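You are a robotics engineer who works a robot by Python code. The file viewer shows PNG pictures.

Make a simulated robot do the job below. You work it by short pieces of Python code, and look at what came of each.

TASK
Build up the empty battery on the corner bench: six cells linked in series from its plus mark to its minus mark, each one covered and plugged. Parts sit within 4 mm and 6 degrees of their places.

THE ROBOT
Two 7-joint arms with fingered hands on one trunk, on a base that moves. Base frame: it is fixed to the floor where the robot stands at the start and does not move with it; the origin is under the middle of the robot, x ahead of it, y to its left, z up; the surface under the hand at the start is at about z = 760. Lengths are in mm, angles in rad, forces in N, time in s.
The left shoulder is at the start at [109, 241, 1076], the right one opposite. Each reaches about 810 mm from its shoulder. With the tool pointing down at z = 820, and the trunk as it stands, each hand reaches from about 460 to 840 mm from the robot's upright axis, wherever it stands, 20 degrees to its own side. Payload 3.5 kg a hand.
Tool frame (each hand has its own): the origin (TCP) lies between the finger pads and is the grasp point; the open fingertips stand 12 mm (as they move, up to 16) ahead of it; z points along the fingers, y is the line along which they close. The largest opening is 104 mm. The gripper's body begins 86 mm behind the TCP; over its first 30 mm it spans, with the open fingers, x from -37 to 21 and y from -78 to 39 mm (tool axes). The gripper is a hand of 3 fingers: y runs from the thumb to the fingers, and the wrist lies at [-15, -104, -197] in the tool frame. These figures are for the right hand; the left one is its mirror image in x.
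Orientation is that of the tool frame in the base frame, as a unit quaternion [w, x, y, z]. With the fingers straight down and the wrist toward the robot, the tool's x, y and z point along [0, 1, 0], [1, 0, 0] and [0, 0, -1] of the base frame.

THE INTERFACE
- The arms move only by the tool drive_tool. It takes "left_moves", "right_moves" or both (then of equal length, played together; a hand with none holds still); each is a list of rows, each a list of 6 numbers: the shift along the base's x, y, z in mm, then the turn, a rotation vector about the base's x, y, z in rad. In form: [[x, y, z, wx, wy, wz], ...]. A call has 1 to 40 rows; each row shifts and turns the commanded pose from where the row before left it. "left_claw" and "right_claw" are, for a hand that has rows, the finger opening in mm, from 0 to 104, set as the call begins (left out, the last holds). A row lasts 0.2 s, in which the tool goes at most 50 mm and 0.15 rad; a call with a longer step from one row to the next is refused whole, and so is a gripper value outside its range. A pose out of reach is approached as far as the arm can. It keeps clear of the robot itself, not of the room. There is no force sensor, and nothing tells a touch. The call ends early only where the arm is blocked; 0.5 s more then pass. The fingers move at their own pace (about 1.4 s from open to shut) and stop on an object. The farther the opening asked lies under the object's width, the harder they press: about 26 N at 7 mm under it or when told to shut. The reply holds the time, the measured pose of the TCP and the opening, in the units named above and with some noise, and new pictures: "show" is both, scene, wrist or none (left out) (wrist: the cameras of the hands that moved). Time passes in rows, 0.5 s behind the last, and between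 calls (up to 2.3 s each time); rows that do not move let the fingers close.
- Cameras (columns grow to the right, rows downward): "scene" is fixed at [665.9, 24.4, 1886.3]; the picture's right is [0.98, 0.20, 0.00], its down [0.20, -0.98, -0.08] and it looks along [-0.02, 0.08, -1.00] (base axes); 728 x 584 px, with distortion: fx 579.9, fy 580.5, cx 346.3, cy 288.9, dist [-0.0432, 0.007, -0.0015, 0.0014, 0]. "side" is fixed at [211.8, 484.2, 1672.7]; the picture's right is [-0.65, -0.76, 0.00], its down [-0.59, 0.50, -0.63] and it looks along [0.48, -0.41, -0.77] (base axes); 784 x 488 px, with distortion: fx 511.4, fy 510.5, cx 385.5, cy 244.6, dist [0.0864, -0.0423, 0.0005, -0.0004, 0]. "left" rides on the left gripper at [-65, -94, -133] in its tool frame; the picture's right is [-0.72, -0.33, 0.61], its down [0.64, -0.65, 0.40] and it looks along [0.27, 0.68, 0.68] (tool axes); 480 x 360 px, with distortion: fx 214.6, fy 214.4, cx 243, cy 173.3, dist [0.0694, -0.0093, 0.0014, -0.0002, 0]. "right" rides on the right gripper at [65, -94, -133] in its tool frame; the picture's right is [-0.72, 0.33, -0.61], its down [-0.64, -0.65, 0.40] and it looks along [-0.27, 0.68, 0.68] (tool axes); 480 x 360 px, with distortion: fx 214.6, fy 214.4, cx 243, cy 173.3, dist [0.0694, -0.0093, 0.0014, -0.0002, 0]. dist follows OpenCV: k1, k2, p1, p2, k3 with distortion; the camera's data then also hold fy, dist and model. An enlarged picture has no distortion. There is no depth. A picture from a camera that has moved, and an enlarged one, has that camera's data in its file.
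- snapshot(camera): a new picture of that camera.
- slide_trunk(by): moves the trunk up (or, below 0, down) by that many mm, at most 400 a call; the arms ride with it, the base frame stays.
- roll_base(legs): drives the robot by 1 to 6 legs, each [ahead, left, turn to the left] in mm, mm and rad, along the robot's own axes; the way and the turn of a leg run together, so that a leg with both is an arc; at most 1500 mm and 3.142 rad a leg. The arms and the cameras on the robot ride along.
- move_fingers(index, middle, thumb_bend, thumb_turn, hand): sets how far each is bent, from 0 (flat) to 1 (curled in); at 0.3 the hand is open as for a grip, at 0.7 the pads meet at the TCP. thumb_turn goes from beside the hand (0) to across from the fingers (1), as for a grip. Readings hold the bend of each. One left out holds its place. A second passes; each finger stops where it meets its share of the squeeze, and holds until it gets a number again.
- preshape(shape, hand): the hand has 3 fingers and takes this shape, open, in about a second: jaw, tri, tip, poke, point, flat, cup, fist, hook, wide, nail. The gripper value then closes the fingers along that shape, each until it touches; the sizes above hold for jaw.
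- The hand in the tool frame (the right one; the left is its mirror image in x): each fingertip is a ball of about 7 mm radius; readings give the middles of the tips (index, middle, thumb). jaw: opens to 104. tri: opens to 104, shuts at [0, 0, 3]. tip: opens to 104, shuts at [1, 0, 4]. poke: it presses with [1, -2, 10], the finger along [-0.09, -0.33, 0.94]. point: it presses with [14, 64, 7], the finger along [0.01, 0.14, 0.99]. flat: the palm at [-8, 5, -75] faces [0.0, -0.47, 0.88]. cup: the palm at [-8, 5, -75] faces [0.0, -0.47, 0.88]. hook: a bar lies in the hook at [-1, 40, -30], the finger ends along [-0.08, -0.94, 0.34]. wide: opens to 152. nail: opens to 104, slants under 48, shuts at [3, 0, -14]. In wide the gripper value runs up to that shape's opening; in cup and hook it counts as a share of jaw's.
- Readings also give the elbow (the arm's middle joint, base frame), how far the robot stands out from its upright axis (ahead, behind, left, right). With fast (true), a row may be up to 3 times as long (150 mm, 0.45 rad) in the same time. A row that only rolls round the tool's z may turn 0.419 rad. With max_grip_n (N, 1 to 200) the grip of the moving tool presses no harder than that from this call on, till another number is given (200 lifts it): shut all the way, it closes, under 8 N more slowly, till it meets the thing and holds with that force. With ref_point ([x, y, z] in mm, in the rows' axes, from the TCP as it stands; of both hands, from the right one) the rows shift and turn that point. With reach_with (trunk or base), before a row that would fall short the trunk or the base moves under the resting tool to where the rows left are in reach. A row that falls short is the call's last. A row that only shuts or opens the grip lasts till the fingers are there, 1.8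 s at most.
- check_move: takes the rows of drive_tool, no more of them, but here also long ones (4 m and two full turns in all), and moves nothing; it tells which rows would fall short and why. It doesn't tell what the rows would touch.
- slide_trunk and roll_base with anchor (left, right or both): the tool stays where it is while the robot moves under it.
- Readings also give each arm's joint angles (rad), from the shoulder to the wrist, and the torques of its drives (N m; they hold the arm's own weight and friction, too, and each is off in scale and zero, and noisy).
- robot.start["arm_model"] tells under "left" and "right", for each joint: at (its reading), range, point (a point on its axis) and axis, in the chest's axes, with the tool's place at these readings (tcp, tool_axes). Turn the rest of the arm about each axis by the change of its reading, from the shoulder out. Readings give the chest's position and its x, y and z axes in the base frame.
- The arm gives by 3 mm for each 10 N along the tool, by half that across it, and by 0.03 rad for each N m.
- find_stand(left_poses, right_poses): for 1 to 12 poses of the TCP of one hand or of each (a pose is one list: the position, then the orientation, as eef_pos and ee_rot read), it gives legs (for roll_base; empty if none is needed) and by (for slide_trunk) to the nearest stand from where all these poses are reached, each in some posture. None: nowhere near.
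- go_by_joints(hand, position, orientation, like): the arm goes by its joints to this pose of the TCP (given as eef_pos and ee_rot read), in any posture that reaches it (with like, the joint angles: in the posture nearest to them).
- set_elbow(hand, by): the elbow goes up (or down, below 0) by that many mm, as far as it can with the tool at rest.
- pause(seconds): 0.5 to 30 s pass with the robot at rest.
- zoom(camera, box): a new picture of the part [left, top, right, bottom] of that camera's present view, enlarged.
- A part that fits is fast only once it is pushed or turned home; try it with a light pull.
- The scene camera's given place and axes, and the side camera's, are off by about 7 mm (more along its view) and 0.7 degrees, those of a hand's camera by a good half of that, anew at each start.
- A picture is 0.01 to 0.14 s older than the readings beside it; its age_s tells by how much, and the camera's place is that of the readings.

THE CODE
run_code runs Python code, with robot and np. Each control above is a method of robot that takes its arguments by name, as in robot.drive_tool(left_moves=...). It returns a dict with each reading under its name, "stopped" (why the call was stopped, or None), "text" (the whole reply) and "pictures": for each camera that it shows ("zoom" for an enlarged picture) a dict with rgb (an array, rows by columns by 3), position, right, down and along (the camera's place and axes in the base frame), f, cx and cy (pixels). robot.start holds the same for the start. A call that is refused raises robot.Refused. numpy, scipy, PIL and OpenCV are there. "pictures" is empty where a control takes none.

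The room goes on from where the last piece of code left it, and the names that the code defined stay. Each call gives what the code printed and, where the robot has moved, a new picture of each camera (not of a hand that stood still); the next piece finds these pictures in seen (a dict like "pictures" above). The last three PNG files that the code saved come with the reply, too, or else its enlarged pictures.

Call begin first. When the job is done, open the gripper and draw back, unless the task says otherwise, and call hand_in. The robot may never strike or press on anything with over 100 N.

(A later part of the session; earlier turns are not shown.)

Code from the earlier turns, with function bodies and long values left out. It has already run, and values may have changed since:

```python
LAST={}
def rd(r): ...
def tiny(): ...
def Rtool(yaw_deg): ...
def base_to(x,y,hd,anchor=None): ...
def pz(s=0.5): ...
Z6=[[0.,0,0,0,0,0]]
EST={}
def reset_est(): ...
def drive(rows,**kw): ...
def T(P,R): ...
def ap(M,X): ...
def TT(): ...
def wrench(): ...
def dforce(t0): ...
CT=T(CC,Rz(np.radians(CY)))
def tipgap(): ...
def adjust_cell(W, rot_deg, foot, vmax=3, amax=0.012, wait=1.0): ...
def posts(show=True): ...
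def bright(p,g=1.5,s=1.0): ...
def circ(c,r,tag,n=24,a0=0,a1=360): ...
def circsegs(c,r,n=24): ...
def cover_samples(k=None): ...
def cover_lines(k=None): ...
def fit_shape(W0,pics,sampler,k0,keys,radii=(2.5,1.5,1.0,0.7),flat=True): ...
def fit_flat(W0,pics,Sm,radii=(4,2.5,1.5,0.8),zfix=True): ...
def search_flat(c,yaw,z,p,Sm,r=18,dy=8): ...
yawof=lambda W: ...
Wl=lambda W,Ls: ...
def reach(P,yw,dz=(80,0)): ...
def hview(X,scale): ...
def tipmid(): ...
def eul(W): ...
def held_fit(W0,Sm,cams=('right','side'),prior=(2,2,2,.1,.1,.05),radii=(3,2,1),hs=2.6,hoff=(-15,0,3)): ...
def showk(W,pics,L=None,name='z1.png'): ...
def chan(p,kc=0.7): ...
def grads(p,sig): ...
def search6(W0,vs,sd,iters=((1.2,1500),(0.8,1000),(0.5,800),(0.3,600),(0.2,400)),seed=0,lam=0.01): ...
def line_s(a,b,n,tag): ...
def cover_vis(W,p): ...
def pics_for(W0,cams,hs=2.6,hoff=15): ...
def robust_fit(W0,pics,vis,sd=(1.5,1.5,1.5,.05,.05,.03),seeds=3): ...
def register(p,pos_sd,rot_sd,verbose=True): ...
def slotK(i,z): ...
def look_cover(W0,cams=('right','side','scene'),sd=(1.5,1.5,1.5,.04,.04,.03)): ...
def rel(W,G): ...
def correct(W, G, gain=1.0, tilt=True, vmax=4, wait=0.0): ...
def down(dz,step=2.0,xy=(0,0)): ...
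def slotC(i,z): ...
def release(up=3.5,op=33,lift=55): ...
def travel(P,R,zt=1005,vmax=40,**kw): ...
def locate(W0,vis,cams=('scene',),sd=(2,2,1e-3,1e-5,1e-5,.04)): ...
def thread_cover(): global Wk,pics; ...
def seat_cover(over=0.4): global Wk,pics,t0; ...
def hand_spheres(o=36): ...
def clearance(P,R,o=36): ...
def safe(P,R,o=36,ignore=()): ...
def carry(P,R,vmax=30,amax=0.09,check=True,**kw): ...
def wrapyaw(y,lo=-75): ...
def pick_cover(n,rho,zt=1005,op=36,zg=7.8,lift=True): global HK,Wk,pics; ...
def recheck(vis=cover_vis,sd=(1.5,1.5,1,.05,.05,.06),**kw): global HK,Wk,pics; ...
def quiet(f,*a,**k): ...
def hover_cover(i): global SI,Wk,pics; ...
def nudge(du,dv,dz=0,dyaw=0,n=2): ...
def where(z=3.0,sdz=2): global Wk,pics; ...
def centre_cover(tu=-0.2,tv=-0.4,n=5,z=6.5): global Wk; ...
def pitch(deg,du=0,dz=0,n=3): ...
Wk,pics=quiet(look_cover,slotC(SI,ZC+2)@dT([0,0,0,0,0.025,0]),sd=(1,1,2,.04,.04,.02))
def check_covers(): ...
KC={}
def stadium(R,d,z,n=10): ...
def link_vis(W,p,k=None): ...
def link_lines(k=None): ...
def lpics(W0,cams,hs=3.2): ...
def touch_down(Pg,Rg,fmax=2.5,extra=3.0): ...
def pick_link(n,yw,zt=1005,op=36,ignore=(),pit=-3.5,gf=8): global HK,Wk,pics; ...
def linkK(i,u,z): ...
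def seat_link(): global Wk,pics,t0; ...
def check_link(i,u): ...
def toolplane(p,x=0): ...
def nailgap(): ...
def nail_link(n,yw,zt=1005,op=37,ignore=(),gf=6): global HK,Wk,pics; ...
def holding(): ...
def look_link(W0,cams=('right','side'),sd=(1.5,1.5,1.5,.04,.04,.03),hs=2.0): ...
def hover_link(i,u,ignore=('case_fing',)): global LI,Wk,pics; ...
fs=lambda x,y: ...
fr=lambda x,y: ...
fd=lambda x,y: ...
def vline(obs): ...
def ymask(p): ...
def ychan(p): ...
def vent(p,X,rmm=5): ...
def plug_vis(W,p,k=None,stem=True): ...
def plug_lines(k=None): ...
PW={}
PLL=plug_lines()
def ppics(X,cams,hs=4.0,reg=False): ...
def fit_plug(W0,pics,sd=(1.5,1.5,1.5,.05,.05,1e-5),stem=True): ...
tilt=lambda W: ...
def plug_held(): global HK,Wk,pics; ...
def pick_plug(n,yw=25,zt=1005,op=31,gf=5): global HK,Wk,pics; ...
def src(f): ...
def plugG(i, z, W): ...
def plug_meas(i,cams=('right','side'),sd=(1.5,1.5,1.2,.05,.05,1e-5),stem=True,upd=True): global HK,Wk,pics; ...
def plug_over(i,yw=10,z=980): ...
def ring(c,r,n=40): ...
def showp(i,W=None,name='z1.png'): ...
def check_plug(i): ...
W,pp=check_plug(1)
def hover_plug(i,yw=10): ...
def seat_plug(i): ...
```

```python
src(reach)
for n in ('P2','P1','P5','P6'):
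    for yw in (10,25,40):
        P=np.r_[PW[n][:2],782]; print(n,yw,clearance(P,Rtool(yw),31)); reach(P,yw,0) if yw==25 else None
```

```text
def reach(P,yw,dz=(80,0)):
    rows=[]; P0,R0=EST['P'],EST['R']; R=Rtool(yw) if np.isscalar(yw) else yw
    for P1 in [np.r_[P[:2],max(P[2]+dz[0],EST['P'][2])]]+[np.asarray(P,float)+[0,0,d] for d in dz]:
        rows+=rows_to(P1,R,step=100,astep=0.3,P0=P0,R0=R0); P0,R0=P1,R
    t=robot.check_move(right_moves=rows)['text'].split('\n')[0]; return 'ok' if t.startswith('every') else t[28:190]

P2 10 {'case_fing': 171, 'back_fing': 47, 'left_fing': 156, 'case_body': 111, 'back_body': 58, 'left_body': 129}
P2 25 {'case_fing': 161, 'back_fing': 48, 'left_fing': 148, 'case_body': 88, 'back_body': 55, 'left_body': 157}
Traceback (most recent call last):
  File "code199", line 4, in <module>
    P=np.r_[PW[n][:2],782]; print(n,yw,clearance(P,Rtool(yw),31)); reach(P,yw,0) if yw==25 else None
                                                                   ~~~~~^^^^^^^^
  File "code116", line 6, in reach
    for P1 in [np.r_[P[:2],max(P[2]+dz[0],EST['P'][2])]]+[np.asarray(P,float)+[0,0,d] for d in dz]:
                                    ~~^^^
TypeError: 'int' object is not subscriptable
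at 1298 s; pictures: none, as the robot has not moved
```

```python
for n in ('P2','P1','P5','P6'):
    for yw in (10,25,40):
        P=np.r_[PW[n][:2],782]; print(n,yw,clearance(P,Rtool(yw),31),reach(P,yw))
```

```text
P2 10 {'case_fing': 171, 'back_fing': 47, 'left_fing': 156, 'case_body': 111, 'back_body': 58, 'left_body': 129}  row 3, 4, 5, 6 (row 3: the arm is stretched; short by 15.0 mm and 0.0 rad; the last pose is in reach with the trunk moved by -150.0 mm; with reach_with the robot
P2 25 {'case_fing': 161, 'back_fing': 48, 'left_fing': 148, 'case_body': 88, 'back_body': 55, 'left_body': 157}  row 3, 4, 5, 6 (row 3: the arm is stretched; short by 9.0 mm and 0.0 rad; the last pose is in reach with the trunk moved by -150.0 mm; with reach_with the robot 
P2 40 {'case_fing': 154, 'back_fing': 53, 'left_fing': 141, 'case_body': 69, 'back_body': 55, 'left_body': 153}  row 3, 4, 5, 6 (row 3: the arm is stretched; short by 12.0 mm and 0.017 rad; the last pose is in reach with the trunk moved by -150.0 mm; with reach_with the rob
P1 10 {'case_fing': 240, 'back_fing': 120, 'left_fing': 93, 'case_body': 185, 'back_body': 131, 'left_body': 66}  row 4, 5, 6, 7 (row 4: joint 2 at its end (1 is at the shoulder); short by 22.0 mm and 0.0 rad; the last pose is in reach with the trunk moved by -200.0 mm; with
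P1 25 {'case_fing': 231, 'back_fing': 122, 'left_fing': 84, 'case_body': 159, 'back_body': 129, 'left_body': 93}  row 4, 5, 6, 7 (row 4: the arm is stretched; short by 10.0 mm and 0.0 rad; the last pose is in reach with the trunk moved by -150.0 mm; with reach_with the robot
P1 40 {'case_fing': 223, 'back_fing': 126, 'left_fing': 78, 'case_body': 138, 'back_body': 129, 'left_body': 90}  row 4, 5, 6, 7 (row 4: the arm is stretched; short by 7.0 mm and 0.017 rad; the last pose is in reach with the trunk moved by -150.0 mm; with reach_with the robo
P5 10 {'case_fing': 192, 'back_fing': 379, 'left_fing': 294, 'case_body': 198, 'back_body': 390, 'left_body': 267} ok
P5 25 {'case_fing': 198, 'back_fing': 381, 'left_fing': 285, 'case_body': 199, 'back_body': 388, 'left_body': 295} ok
P5 40 {'case_fing': 205, 'back_fing': 385, 'left_fing': 279, 'case_body': 202, 'back_body': 388, 'left_body': 291} ok
P6 10 {'case_fing': 65, 'back_fing': 254, 'left_fing': 513, 'case_body': 76, 'back_body': 264, 'left_body': 485}  row 3, 4, 5, 6 (row 3: joint 4 at its end (1 is at the shoulder); short by 27.0 mm and 0.0 rad; another posture of the arm reaches the last pose; with reach_with
P6 25 {'case_fing': 65, 'back_fing': 255, 'left_fing': 504, 'case_body': 73, 'back_body': 262, 'left_body': 513}  row 3, 4, 5 (row 3: joint 4 at its end (1 is at the shoulder); short by 21.0 mm and 0.017 rad; another posture of the arm reaches the last pose; with reach_with 
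P6 40 {'case_fing': 68, 'back_fing': 259, 'left_fing': 497, 'case_body': 73, 'back_body': 262, 'left_body': 509}  row 3, 4 (row 3: joint 4 at its end (1 is at the shoulder); short by 4.0 mm and 0.0 rad; another posture of the arm reaches the last pose; with reach_with the ro
at 1298 s; pictures: scene, side
```

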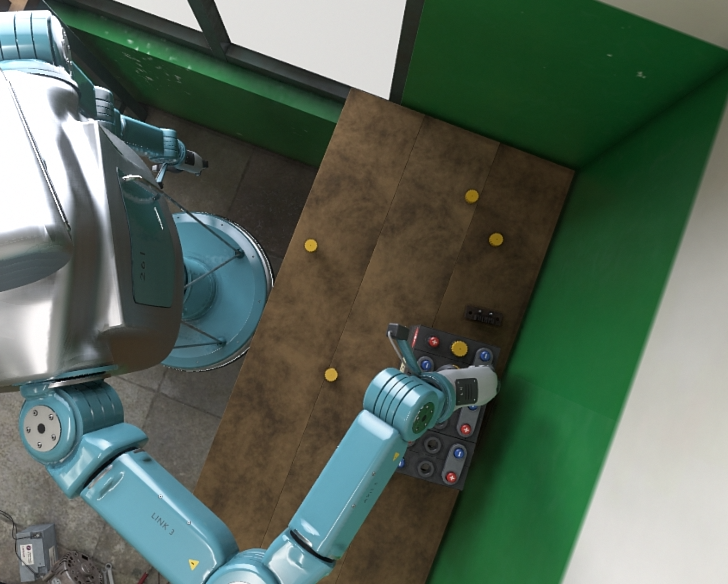

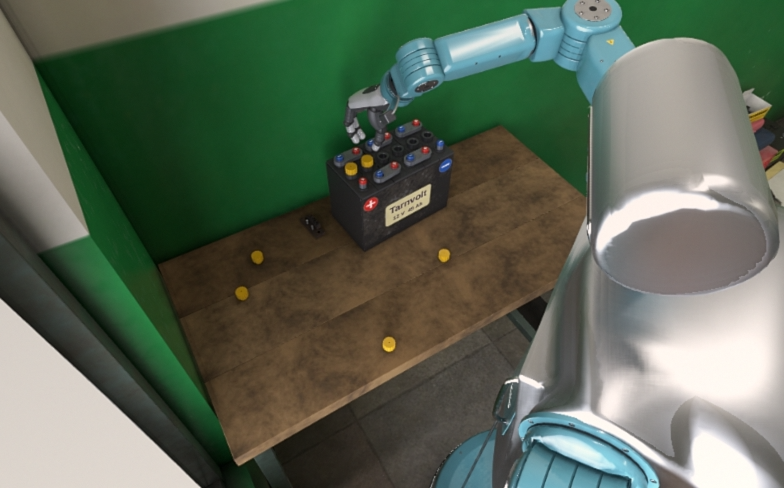

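```python
quiet(pick_plug,'P5',25); quiet(hover_plug,3)
```

```text
hand cam [-0.74  0.14  0.  ]
  centre [0.26 0.04 0.  ]
gap 32.8
held [0.5] 1 top in tool [-0.4  1.5 -0.7] tilt [1.9 0.2] [[9.8, 16.0, 3.6], [-8.3, 16.9, 4.1], [0.7, -16.4, 2.4]]
plug [0.56, 0.65] 2 top [ -1.39  -0.23 984.  ] stem tip [ -1.63  -0.46 960.  ] tilt [0.6 0.5] in tool [-0.8  0.6 -0.8] gap 31.8
plug [0.45, 0.66] 2 top [  0.21  -1.05 977.  ] stem tip [ -0.28  -0.94 953.  ] tilt [ 1.2 -0.3] in tool [-1.7  1.6 -1.7] gap 32.3
plug [0.47, 0.6] 2 top [ -0.52   1.06 973.25] stem tip [ -0.79   1.2  949.25] tilt [ 0.6 -0.3] in tool [-0.4  1.3 -1.9] gap 31.8
plug [0.5, 0.63] 2 top [  0.48   0.06 973.23] stem tip [ -0.24  -0.63 949.25] tilt [1.7 1.7] in tool [-0.9  1.8 -1.2] gap 31.8
at 1322 s; pictures: scene, right, side, z1.png
```

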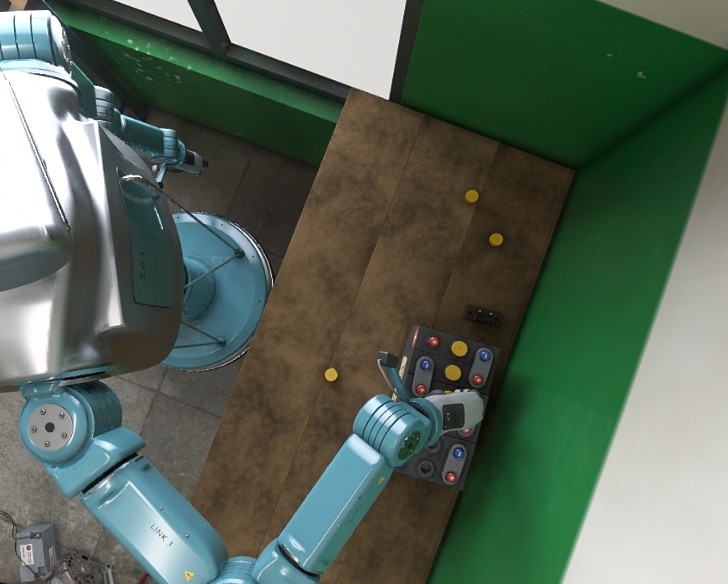

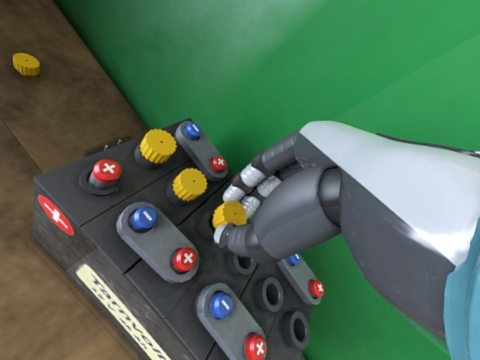

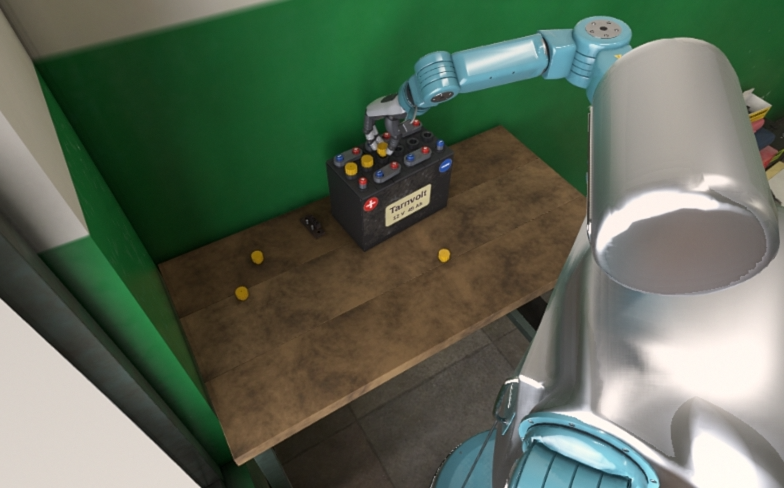

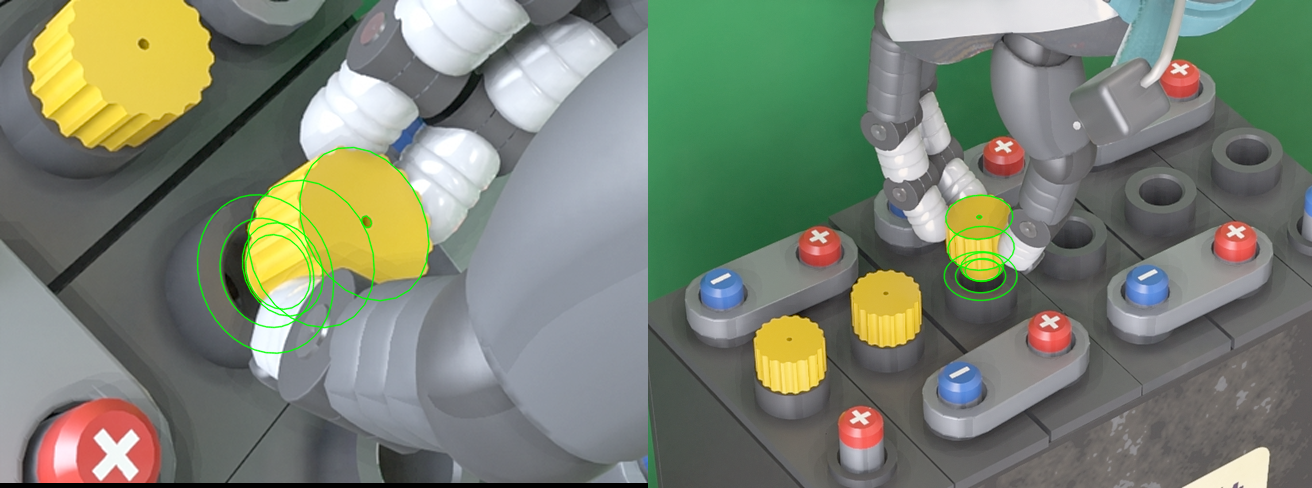

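```python
quiet(seat_plug,3); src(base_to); print(LAST.get('base'),[k for k in LAST if 'base' in k or 'robot' in k])
```

```text
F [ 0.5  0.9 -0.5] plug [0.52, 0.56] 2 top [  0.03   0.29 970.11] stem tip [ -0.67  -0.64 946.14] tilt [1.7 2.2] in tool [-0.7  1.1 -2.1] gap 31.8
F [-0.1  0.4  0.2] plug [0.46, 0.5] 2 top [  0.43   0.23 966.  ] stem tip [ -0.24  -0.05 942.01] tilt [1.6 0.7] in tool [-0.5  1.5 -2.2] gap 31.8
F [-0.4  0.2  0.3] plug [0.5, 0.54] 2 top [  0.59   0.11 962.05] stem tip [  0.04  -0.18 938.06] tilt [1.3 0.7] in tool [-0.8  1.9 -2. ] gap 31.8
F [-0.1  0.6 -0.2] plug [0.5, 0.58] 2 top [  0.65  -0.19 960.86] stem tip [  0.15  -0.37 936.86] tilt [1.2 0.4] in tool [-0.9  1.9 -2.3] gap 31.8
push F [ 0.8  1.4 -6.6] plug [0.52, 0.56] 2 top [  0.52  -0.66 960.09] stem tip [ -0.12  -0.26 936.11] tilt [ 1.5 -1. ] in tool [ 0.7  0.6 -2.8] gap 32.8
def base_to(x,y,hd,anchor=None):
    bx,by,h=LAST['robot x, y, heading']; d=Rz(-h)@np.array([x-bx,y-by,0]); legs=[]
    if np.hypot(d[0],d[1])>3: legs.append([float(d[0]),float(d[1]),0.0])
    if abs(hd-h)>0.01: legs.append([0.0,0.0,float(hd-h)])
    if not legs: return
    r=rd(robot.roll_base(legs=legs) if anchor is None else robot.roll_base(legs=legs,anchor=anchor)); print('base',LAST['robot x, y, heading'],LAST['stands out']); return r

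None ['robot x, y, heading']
at 1335 s; pictures: scene, right, side, z1.png
```

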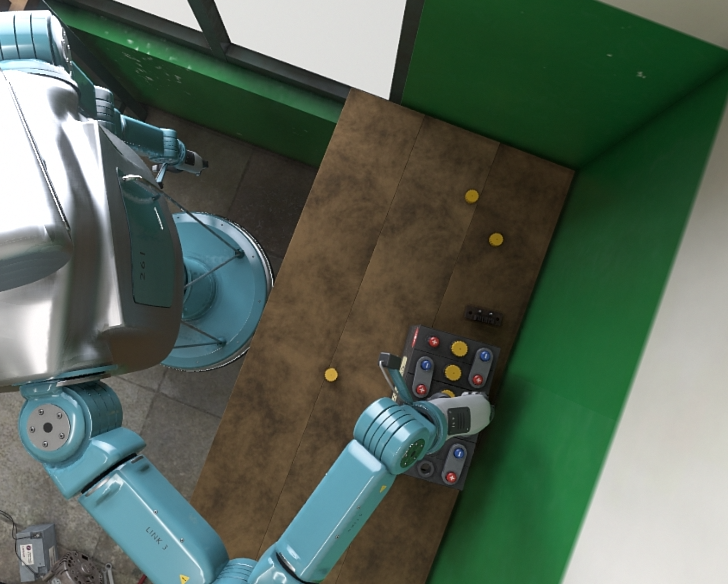

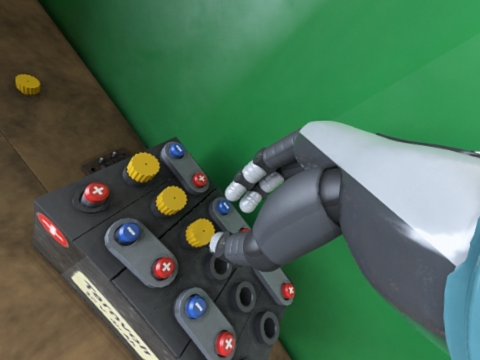

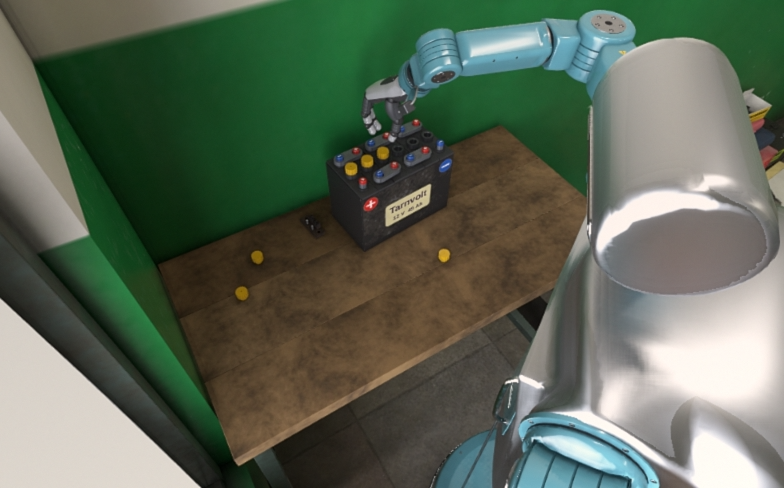

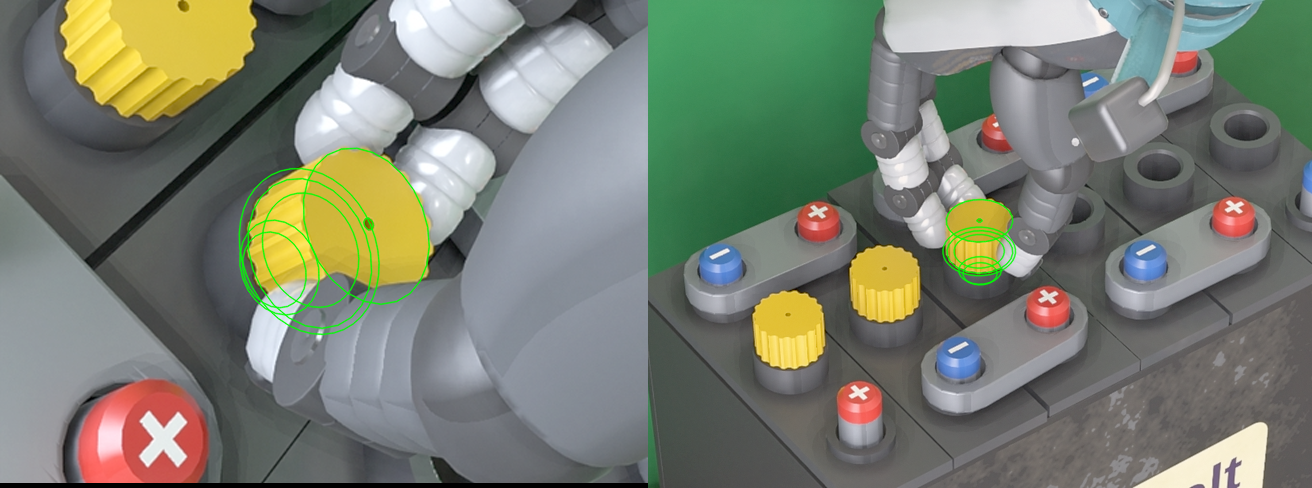

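```python
quiet(carry,np.array([750,10,1030.]),Rtool(15))
print(LAST['robot x, y, heading'],LAST['stands out'])
base_to(259,84,0.62); reset_est(); print(EST['P'])
for n in ('P2','P1'):
    for yw in (25,40):
        P=np.r_[PW[n][:2],782]; print(n,yw,reach(P,yw))
for i in (4,5,6):
    print(i,reach(np.r_[KC[i][:2,3],955],10))
tiny()
```

```text
[197.8, 50.2, 0.354] [563.0, 240.0, 342.0, 540.0]
base [258.9, 84.1, 0.622] [563.0, 240.0, 342.0, 540.0]
[ 803.5  189.5 1031.5]
P2 25 ok
P2 40 ok
P1 25 ok
P1 40 ok
4 ok
5 ok
6 ok
at 1338 s; pictures: scene, right, left, side, tiny.png
```

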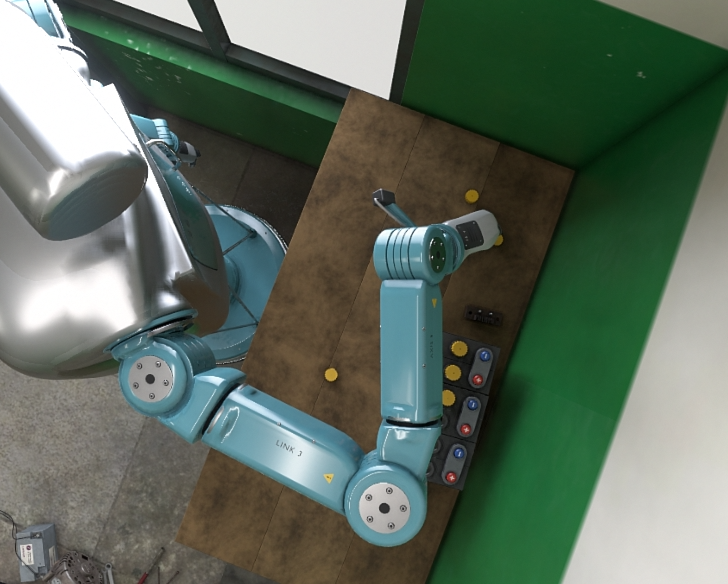

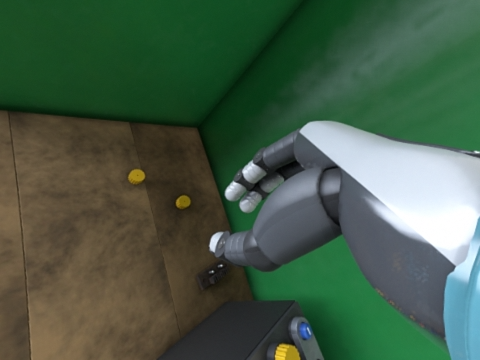

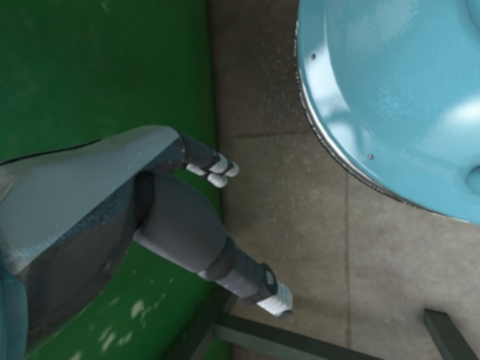

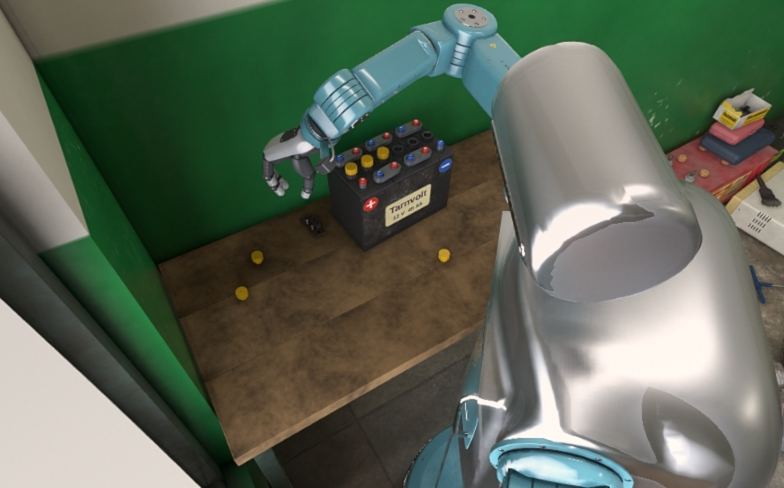

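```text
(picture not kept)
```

```python
def fore_clear():
    E=np.array(LAST['right_elbow']) if 'right_elbow' in LAST else None
    Wr=ap(TT(),[-15,-104,-197]); pts=np.linspace(Wr,E,20); L=ap(np.linalg.inv(CT),pts)
    d=np.c_[np.maximum(np.abs(L[:,0])-69,0),np.maximum(np.abs(L[:,1])-122,0),np.maximum(L[:,2]-31,0)]
    wall=((E[0]-1051)*-842+(E[1]-422)*149)/np.hypot(842,149)
    return round(float(np.linalg.norm(d,axis=1).min()),0),E.round(0),round(float(wall))
print([k for k in LAST if 'elbow' in k])
quiet(travel,np.r_[PW['P2'][:2],900],Rtool(25),1010); print(fore_clear())
quiet(carry,np.r_[PW['P2'][:2],838],Rtool(25)); print(fore_clear()); tiny()
```

```text
['left_elbow', 'right_elbow']

(158.0, array([ 758.,  -75., 1146.]), 202)

(112.0, array([ 754.,  -62., 1116.]), 208)
at 1343 s; pictures: scene, right, side, tiny.png
```

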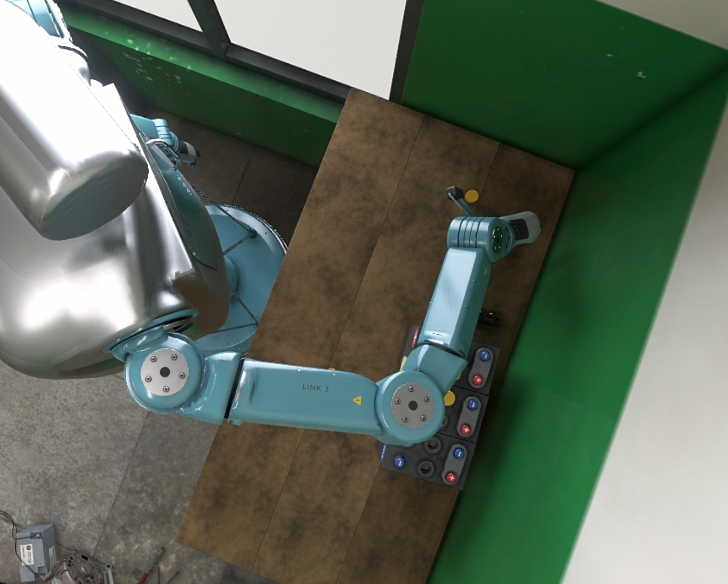

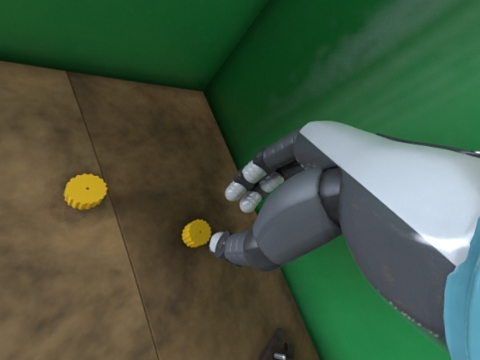

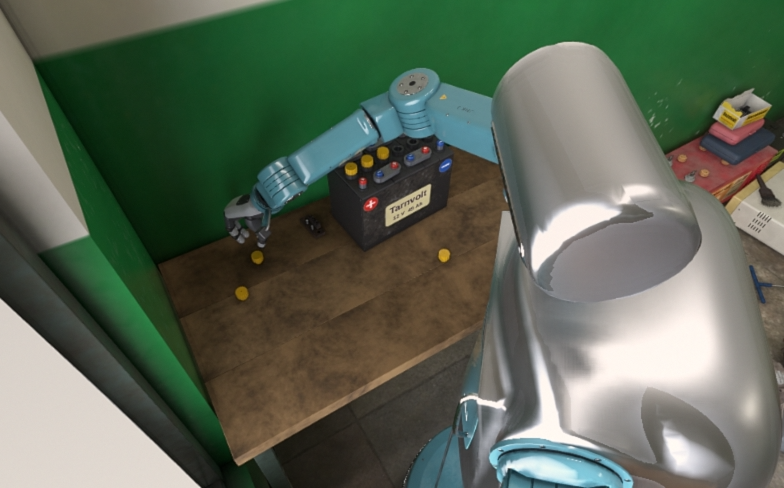

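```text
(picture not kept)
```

```python
rd(robot.set_elbow(hand='right',by=30)); reset_est(); print(fore_clear(),EST['P'])
quiet(pick_plug,'P2',25,838); print(fore_clear()); tiny()
```

```text
(127.0, array([ 761.,  -50., 1151.]), 203) [916.2 250.5 837.9]
hand cam [-0.73  0.28  0.  ]
  centre [-0.11 -0.02  0.  ]
gap 32.6
held [0.56] 1 top in tool [ 0.7 -1.6 -4.5] tilt [-0.1  1.6] [[9.3, 15.6, 5.0], [-9.3, 15.4, 3.5], [-0.3, -17.1, 2.8]]
(101.0, array([ 756.,  -45., 1131.]), 209)
at 1353 s; pictures: scene, right, side, tiny.png
```

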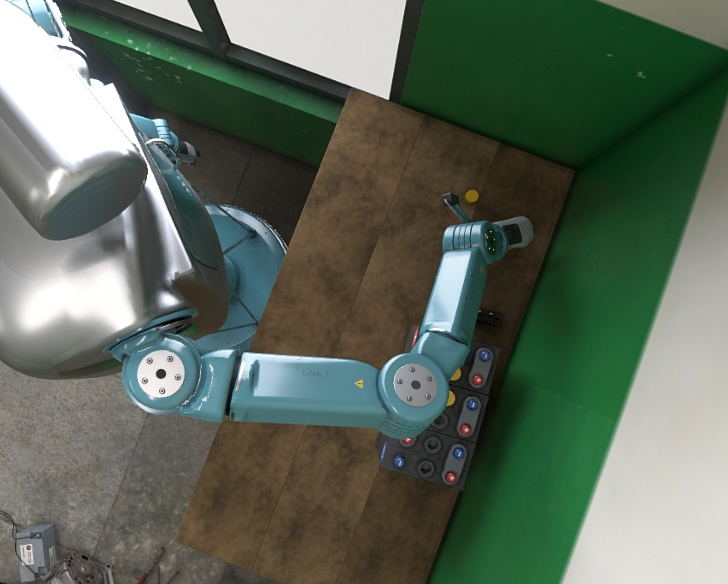

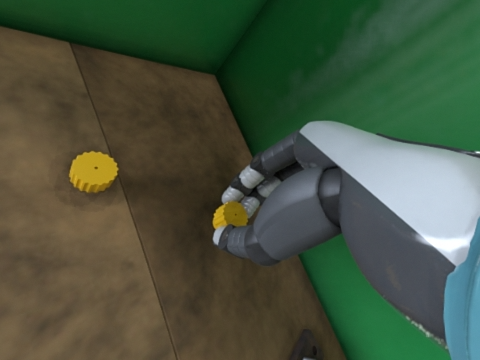

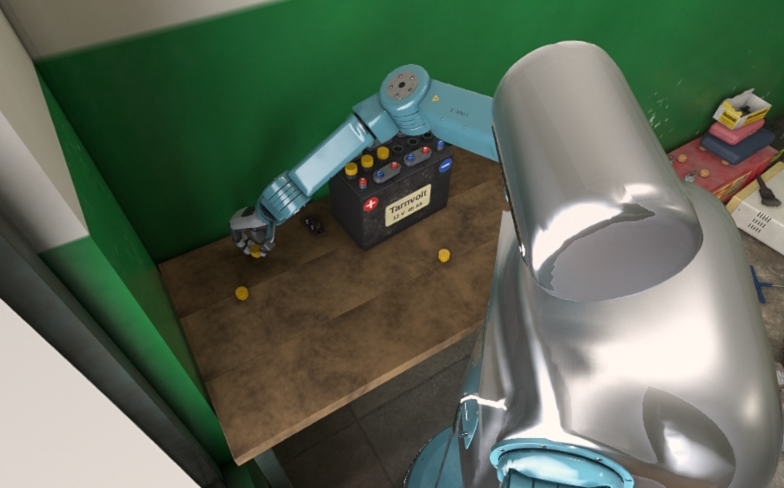

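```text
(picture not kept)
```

```python
quiet(hover_plug,4); print(fore_clear(),np.round(LAST['right_joint angles'],2))
```

```text
plug [0.56, 0.66] 2 top [  1.75  -1.43 982.31] stem tip [  0.77  -2.19 958.34] tilt [2.3 1.8] in tool [-1.   0.5 -2.4] gap 32.4
plug [0.56, 0.65] 2 top [  0.15  -1.26 976.17] stem tip [ -0.08  -1.55 952.17] tilt [0.6 0.7] in tool [-1.8  0.3 -2.8] gap 32.4
plug [0.56, 0.61] 2 top [ -0.01   1.06 973.72] stem tip [ -0.42   0.78 949.73] tilt [1.  0.7] in tool [ 0.1  0.2 -3.4] gap 32.4
plug [0.56, 0.52] 2 top [ -0.68  -0.06 973.37] stem tip [  0.1    0.58 949.39] tilt [-1.9 -1.5] in tool [-0.2 -0.8 -3.1] gap 31.0
(204.0, array([ 562., -348., 1133.]), 348) [ 2.13  1.96 -1.92  2.34  0.98 -1.24  0.9 ]
at 1364 s; pictures: scene, right, side, z1.png
```

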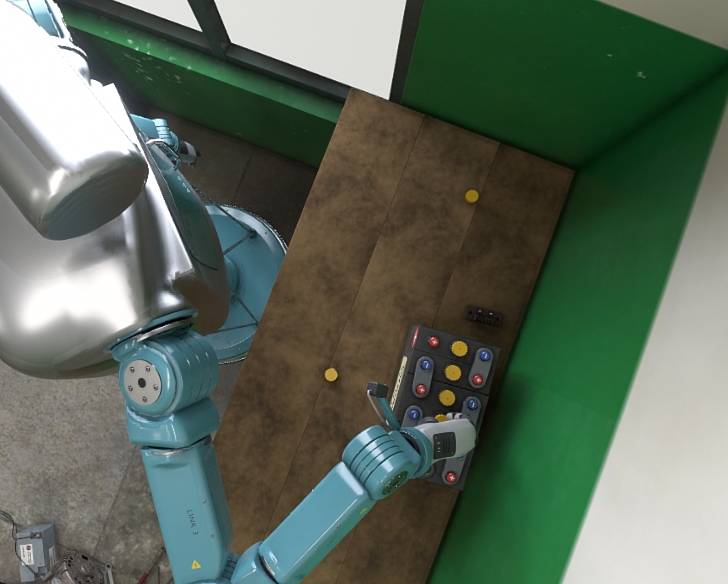

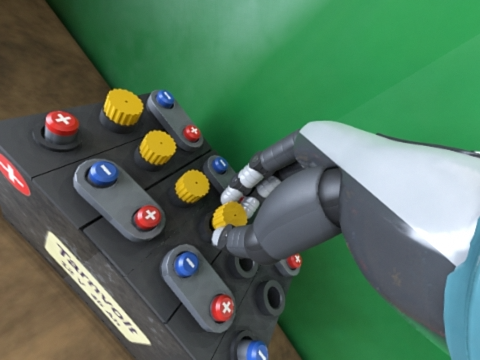

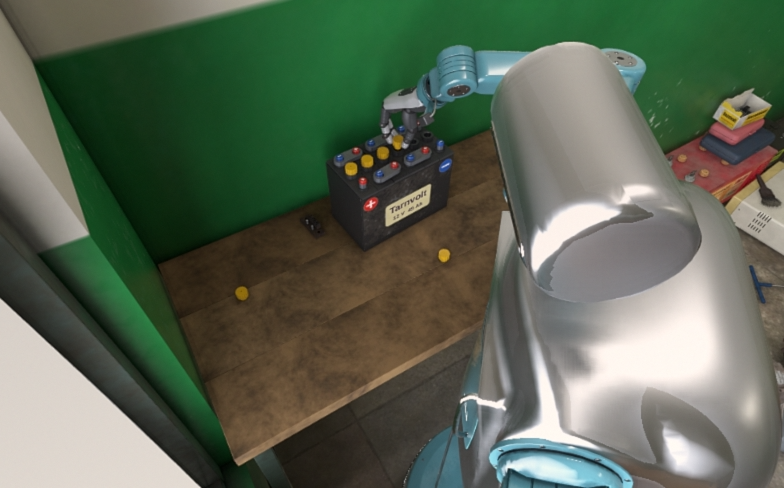

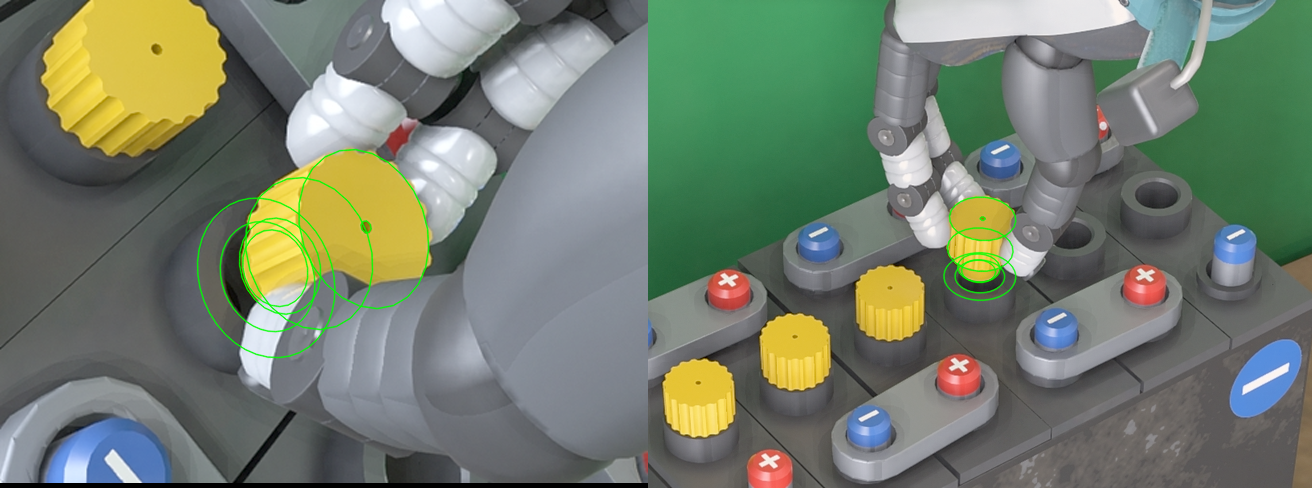

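```python
t=robot.check_move(right_moves=[[0,0,-5,0,0,0]]*5)['text'].split('\n')[0]; print(t)
if t.startswith('every'): quiet(seat_plug,4)
```

```text
every row is in reach
F [ 1.7  1.8 -1.7] plug [0.56, 0.48] 2 top [ -1.43   0.24 970.24] stem tip [ -0.75   0.69 946.25] tilt [-1.6 -1.1] in tool [ 0.2 -1.6 -3.9] gap 31.0
F [ 1.8  2.2 -1.4] plug [0.54, 0.48] 2 top [ -0.66  -0.09 966.02] stem tip [ -0.04   0.08 942.03] tilt [-1.5 -0.4] in tool [-0.2 -1.1 -3.5] gap 31.4
F [ 1.7  1.  -1.1] plug [0.56, 0.48] 2 top [ -0.19  -1.19 962.36] stem tip [  0.06  -0.99 938.36] tilt [-0.6 -0.5] in tool [-0.9 -0.5 -4. ] gap 31.7
F [ 0.8  2.  -2.8] plug [0.65, 0.54] 2 top [ -0.19  -0.33 960.9 ] stem tip [  0.04  -0.29 936.9 ] tilt [-0.5 -0.1] in tool [-0.6 -0.5 -4.6] gap 31.7
push F [ -0.8   1.6 -11.2] plug [0.63, 0.54] 2 top [  0.07  -0.31 960.88] stem tip [ -0.54  -0.77 936.89] tilt [1.5 1.1] in tool [-1.  -0.4 -5.5] gap 30.0
at 1376 s; pictures: scene, right, side, z1.png
```

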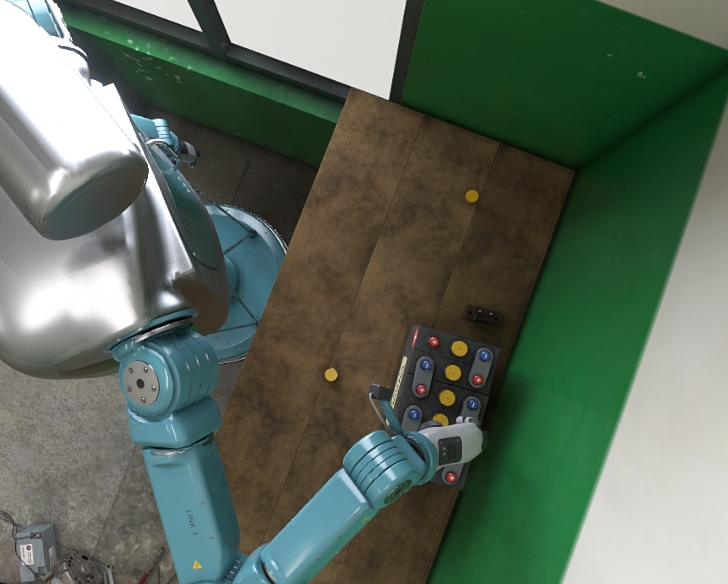

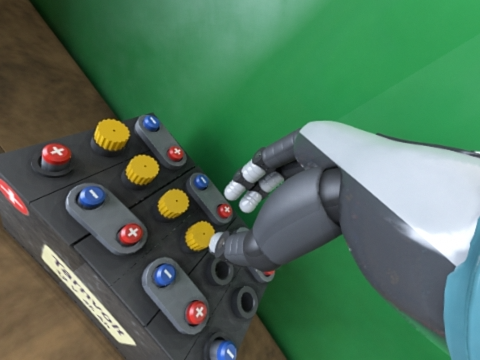

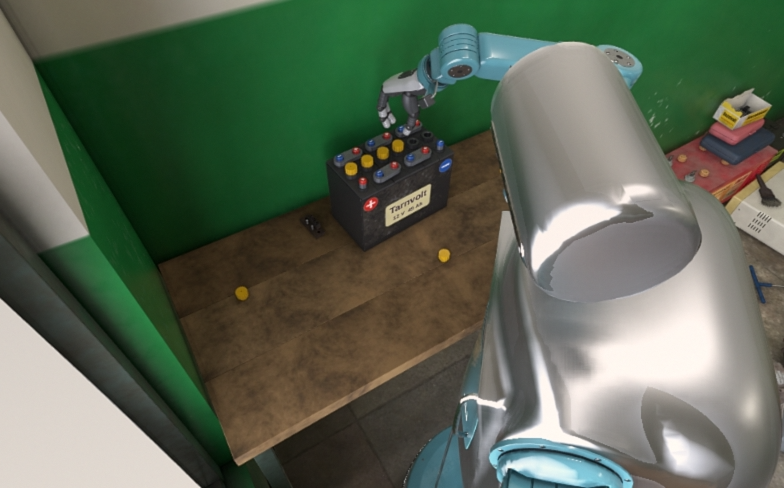

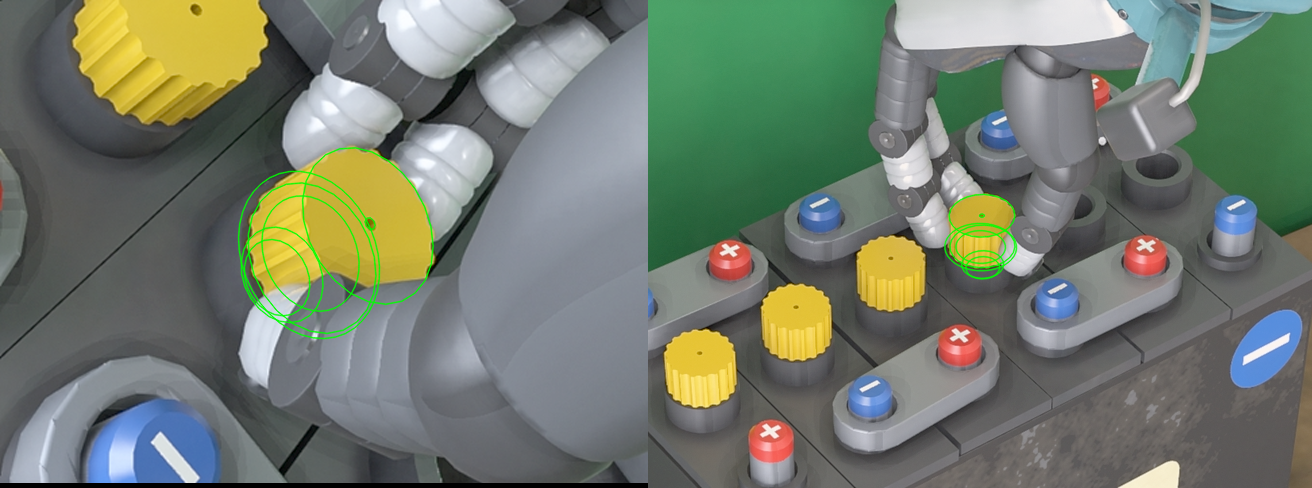

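```python
quiet(travel,np.r_[PW['P1'][:2],900],Rtool(25),1010); c=fore_clear(); print(c)
quiet(carry,np.r_[PW['P1'][:2],838],Rtool(25)); c=fore_clear(); print(c)
if c[0]>120: quiet(pick_plug,'P1',25,838); print(fore_clear())
tiny()
```

```text
(198.0, array([ 750.,    2., 1187.]), 223)

(157.0, array([ 748.,   12., 1152.]), 227)
hand cam [-0.47 -1.55  0.  ]
  centre [0.25 0.16 0.  ]
gap 32.4
held [0.48] 1 top in tool [ 0.9 -0.5 -3.4] tilt [ 1.9 -0.5] [[8.5, 15.6, 4.2], [-8.5, 15.0, 3.7], [-0.1, -17.1, 3.2]]
(137.0, array([ 745.,   21., 1131.]), 232)
at 1390 s; pictures: scene, right, side, tiny.png
```

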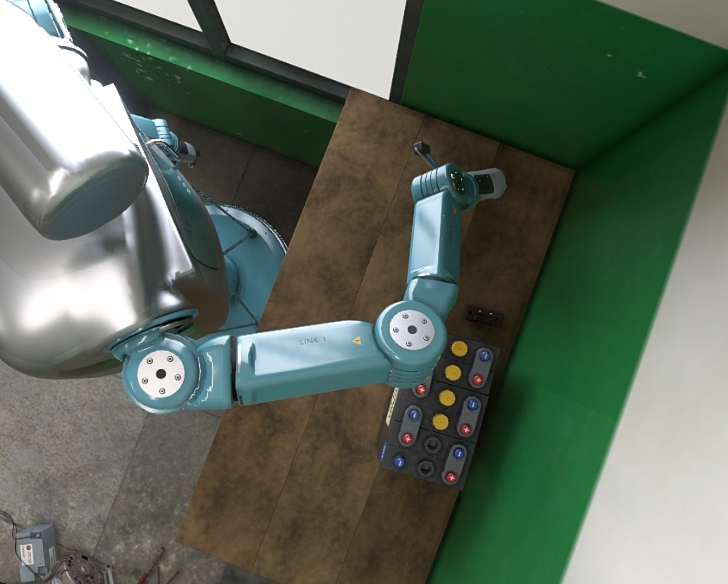

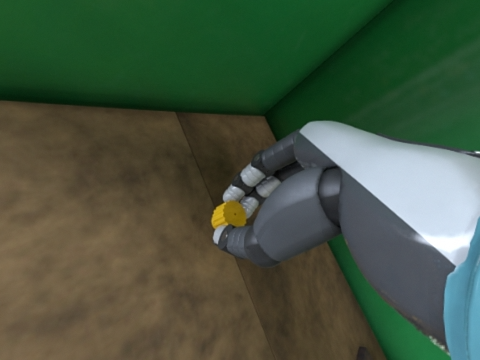

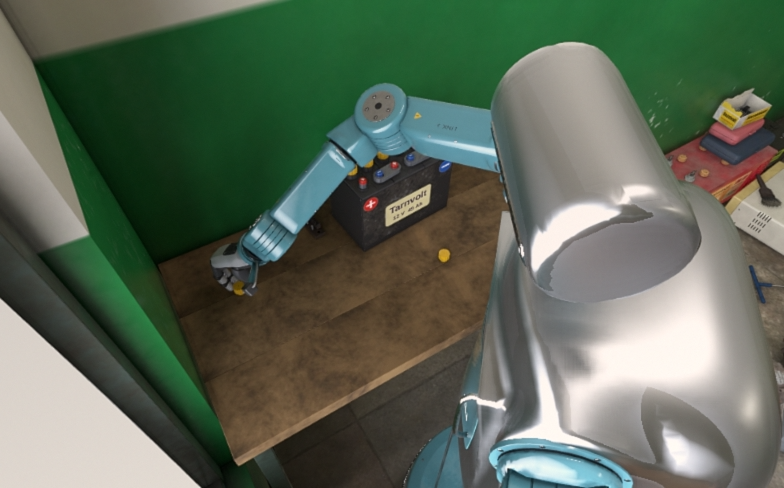

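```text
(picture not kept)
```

```python
quiet(travel,np.array([803,190,1030.]),Rtool(30),1030)
base_to(198,50,0.354); reset_est(); base_to(119,22,0.25); reset_est(); print(EST['P'],yawof(EST['R']),tipgap())
for i in (5,6): print(i,reach(np.r_[KC[i][:2,3],950],10))
for yw in (10,25): print('P6',yw,reach(np.r_[PW['P6'][:2],782],yw))
plug_held(); tiny()
```

```text
base [195.3, 53.2, 0.352] [558.0, 240.0, 341.0, 541.0]
base [119.7, 18.5, 0.249] [558.0, 240.0, 341.0, 541.0]
[ 666.9  -78.6 1030.6] 98.92129704767842 31.299999999999997
5 ok
6 ok
P6 10 ok
P6 25 ok
held [0.56] 1 top in tool [ 0.1  0.7 -1.8] tilt [-0.2  0.4] [[9.6, 15.7, 4.3], [-9.0, 14.5, 4.4], [0.8, -16.2, 3.2]]
at 1398 s; pictures: scene, right, left, side, tiny.png
```

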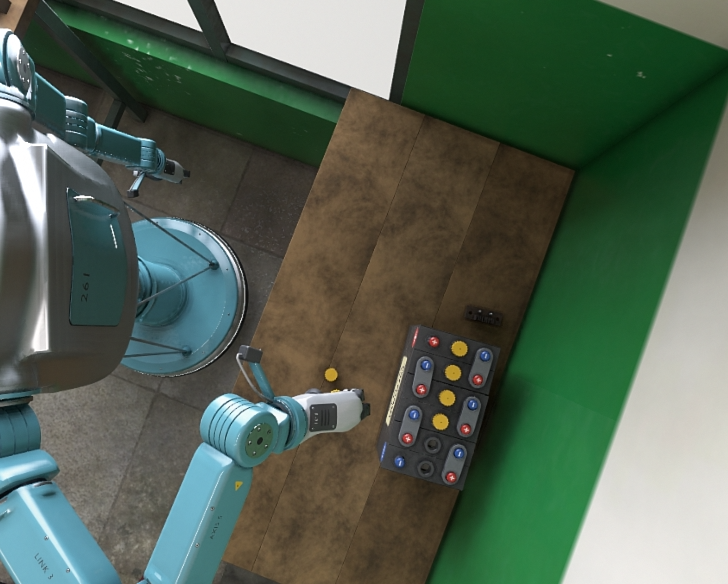

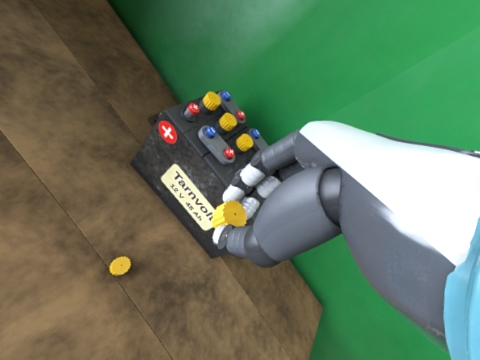

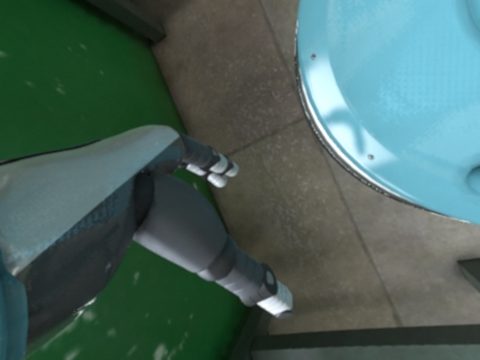

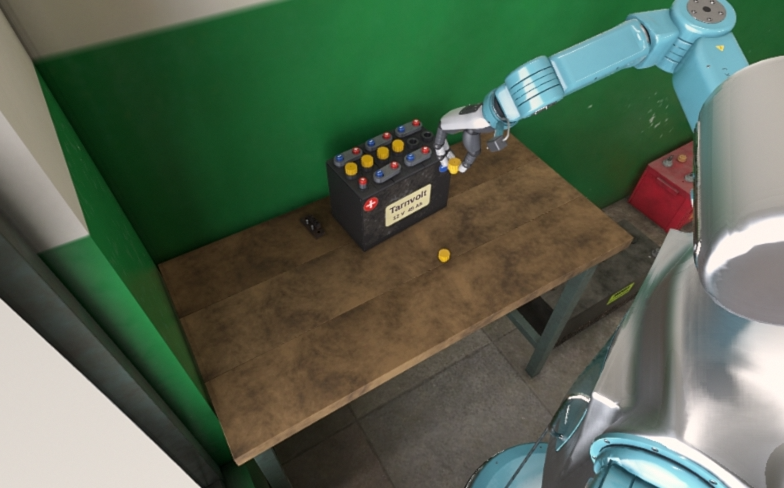

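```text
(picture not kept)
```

```python
quiet(hover_plug,5)
```

```text
plug [0.6, 0.65] 2 top [ -0.38  -0.68 984.72] stem tip [ -1.08  -0.37 960.73] tilt [ 1.7 -0.7] in tool [-1.2  0.3 -2.1] gap 31.2
plug [0.63, 0.6] 2 top [ -0.04   0.24 976.18] stem tip [ -0.33   0.16 952.19] tilt [0.7 0.2] in tool [-0.5  0.6 -2.1] gap 31.8
plug [0.61, 0.61] 2 top [ -0.13   0.31 973.77] stem tip [ -0.36   0.22 949.77] tilt [0.6 0.2] in tool [-0.1  0.2 -2.5] gap 31.8
at 1404 s; pictures: scene, right, side, z1.png
```

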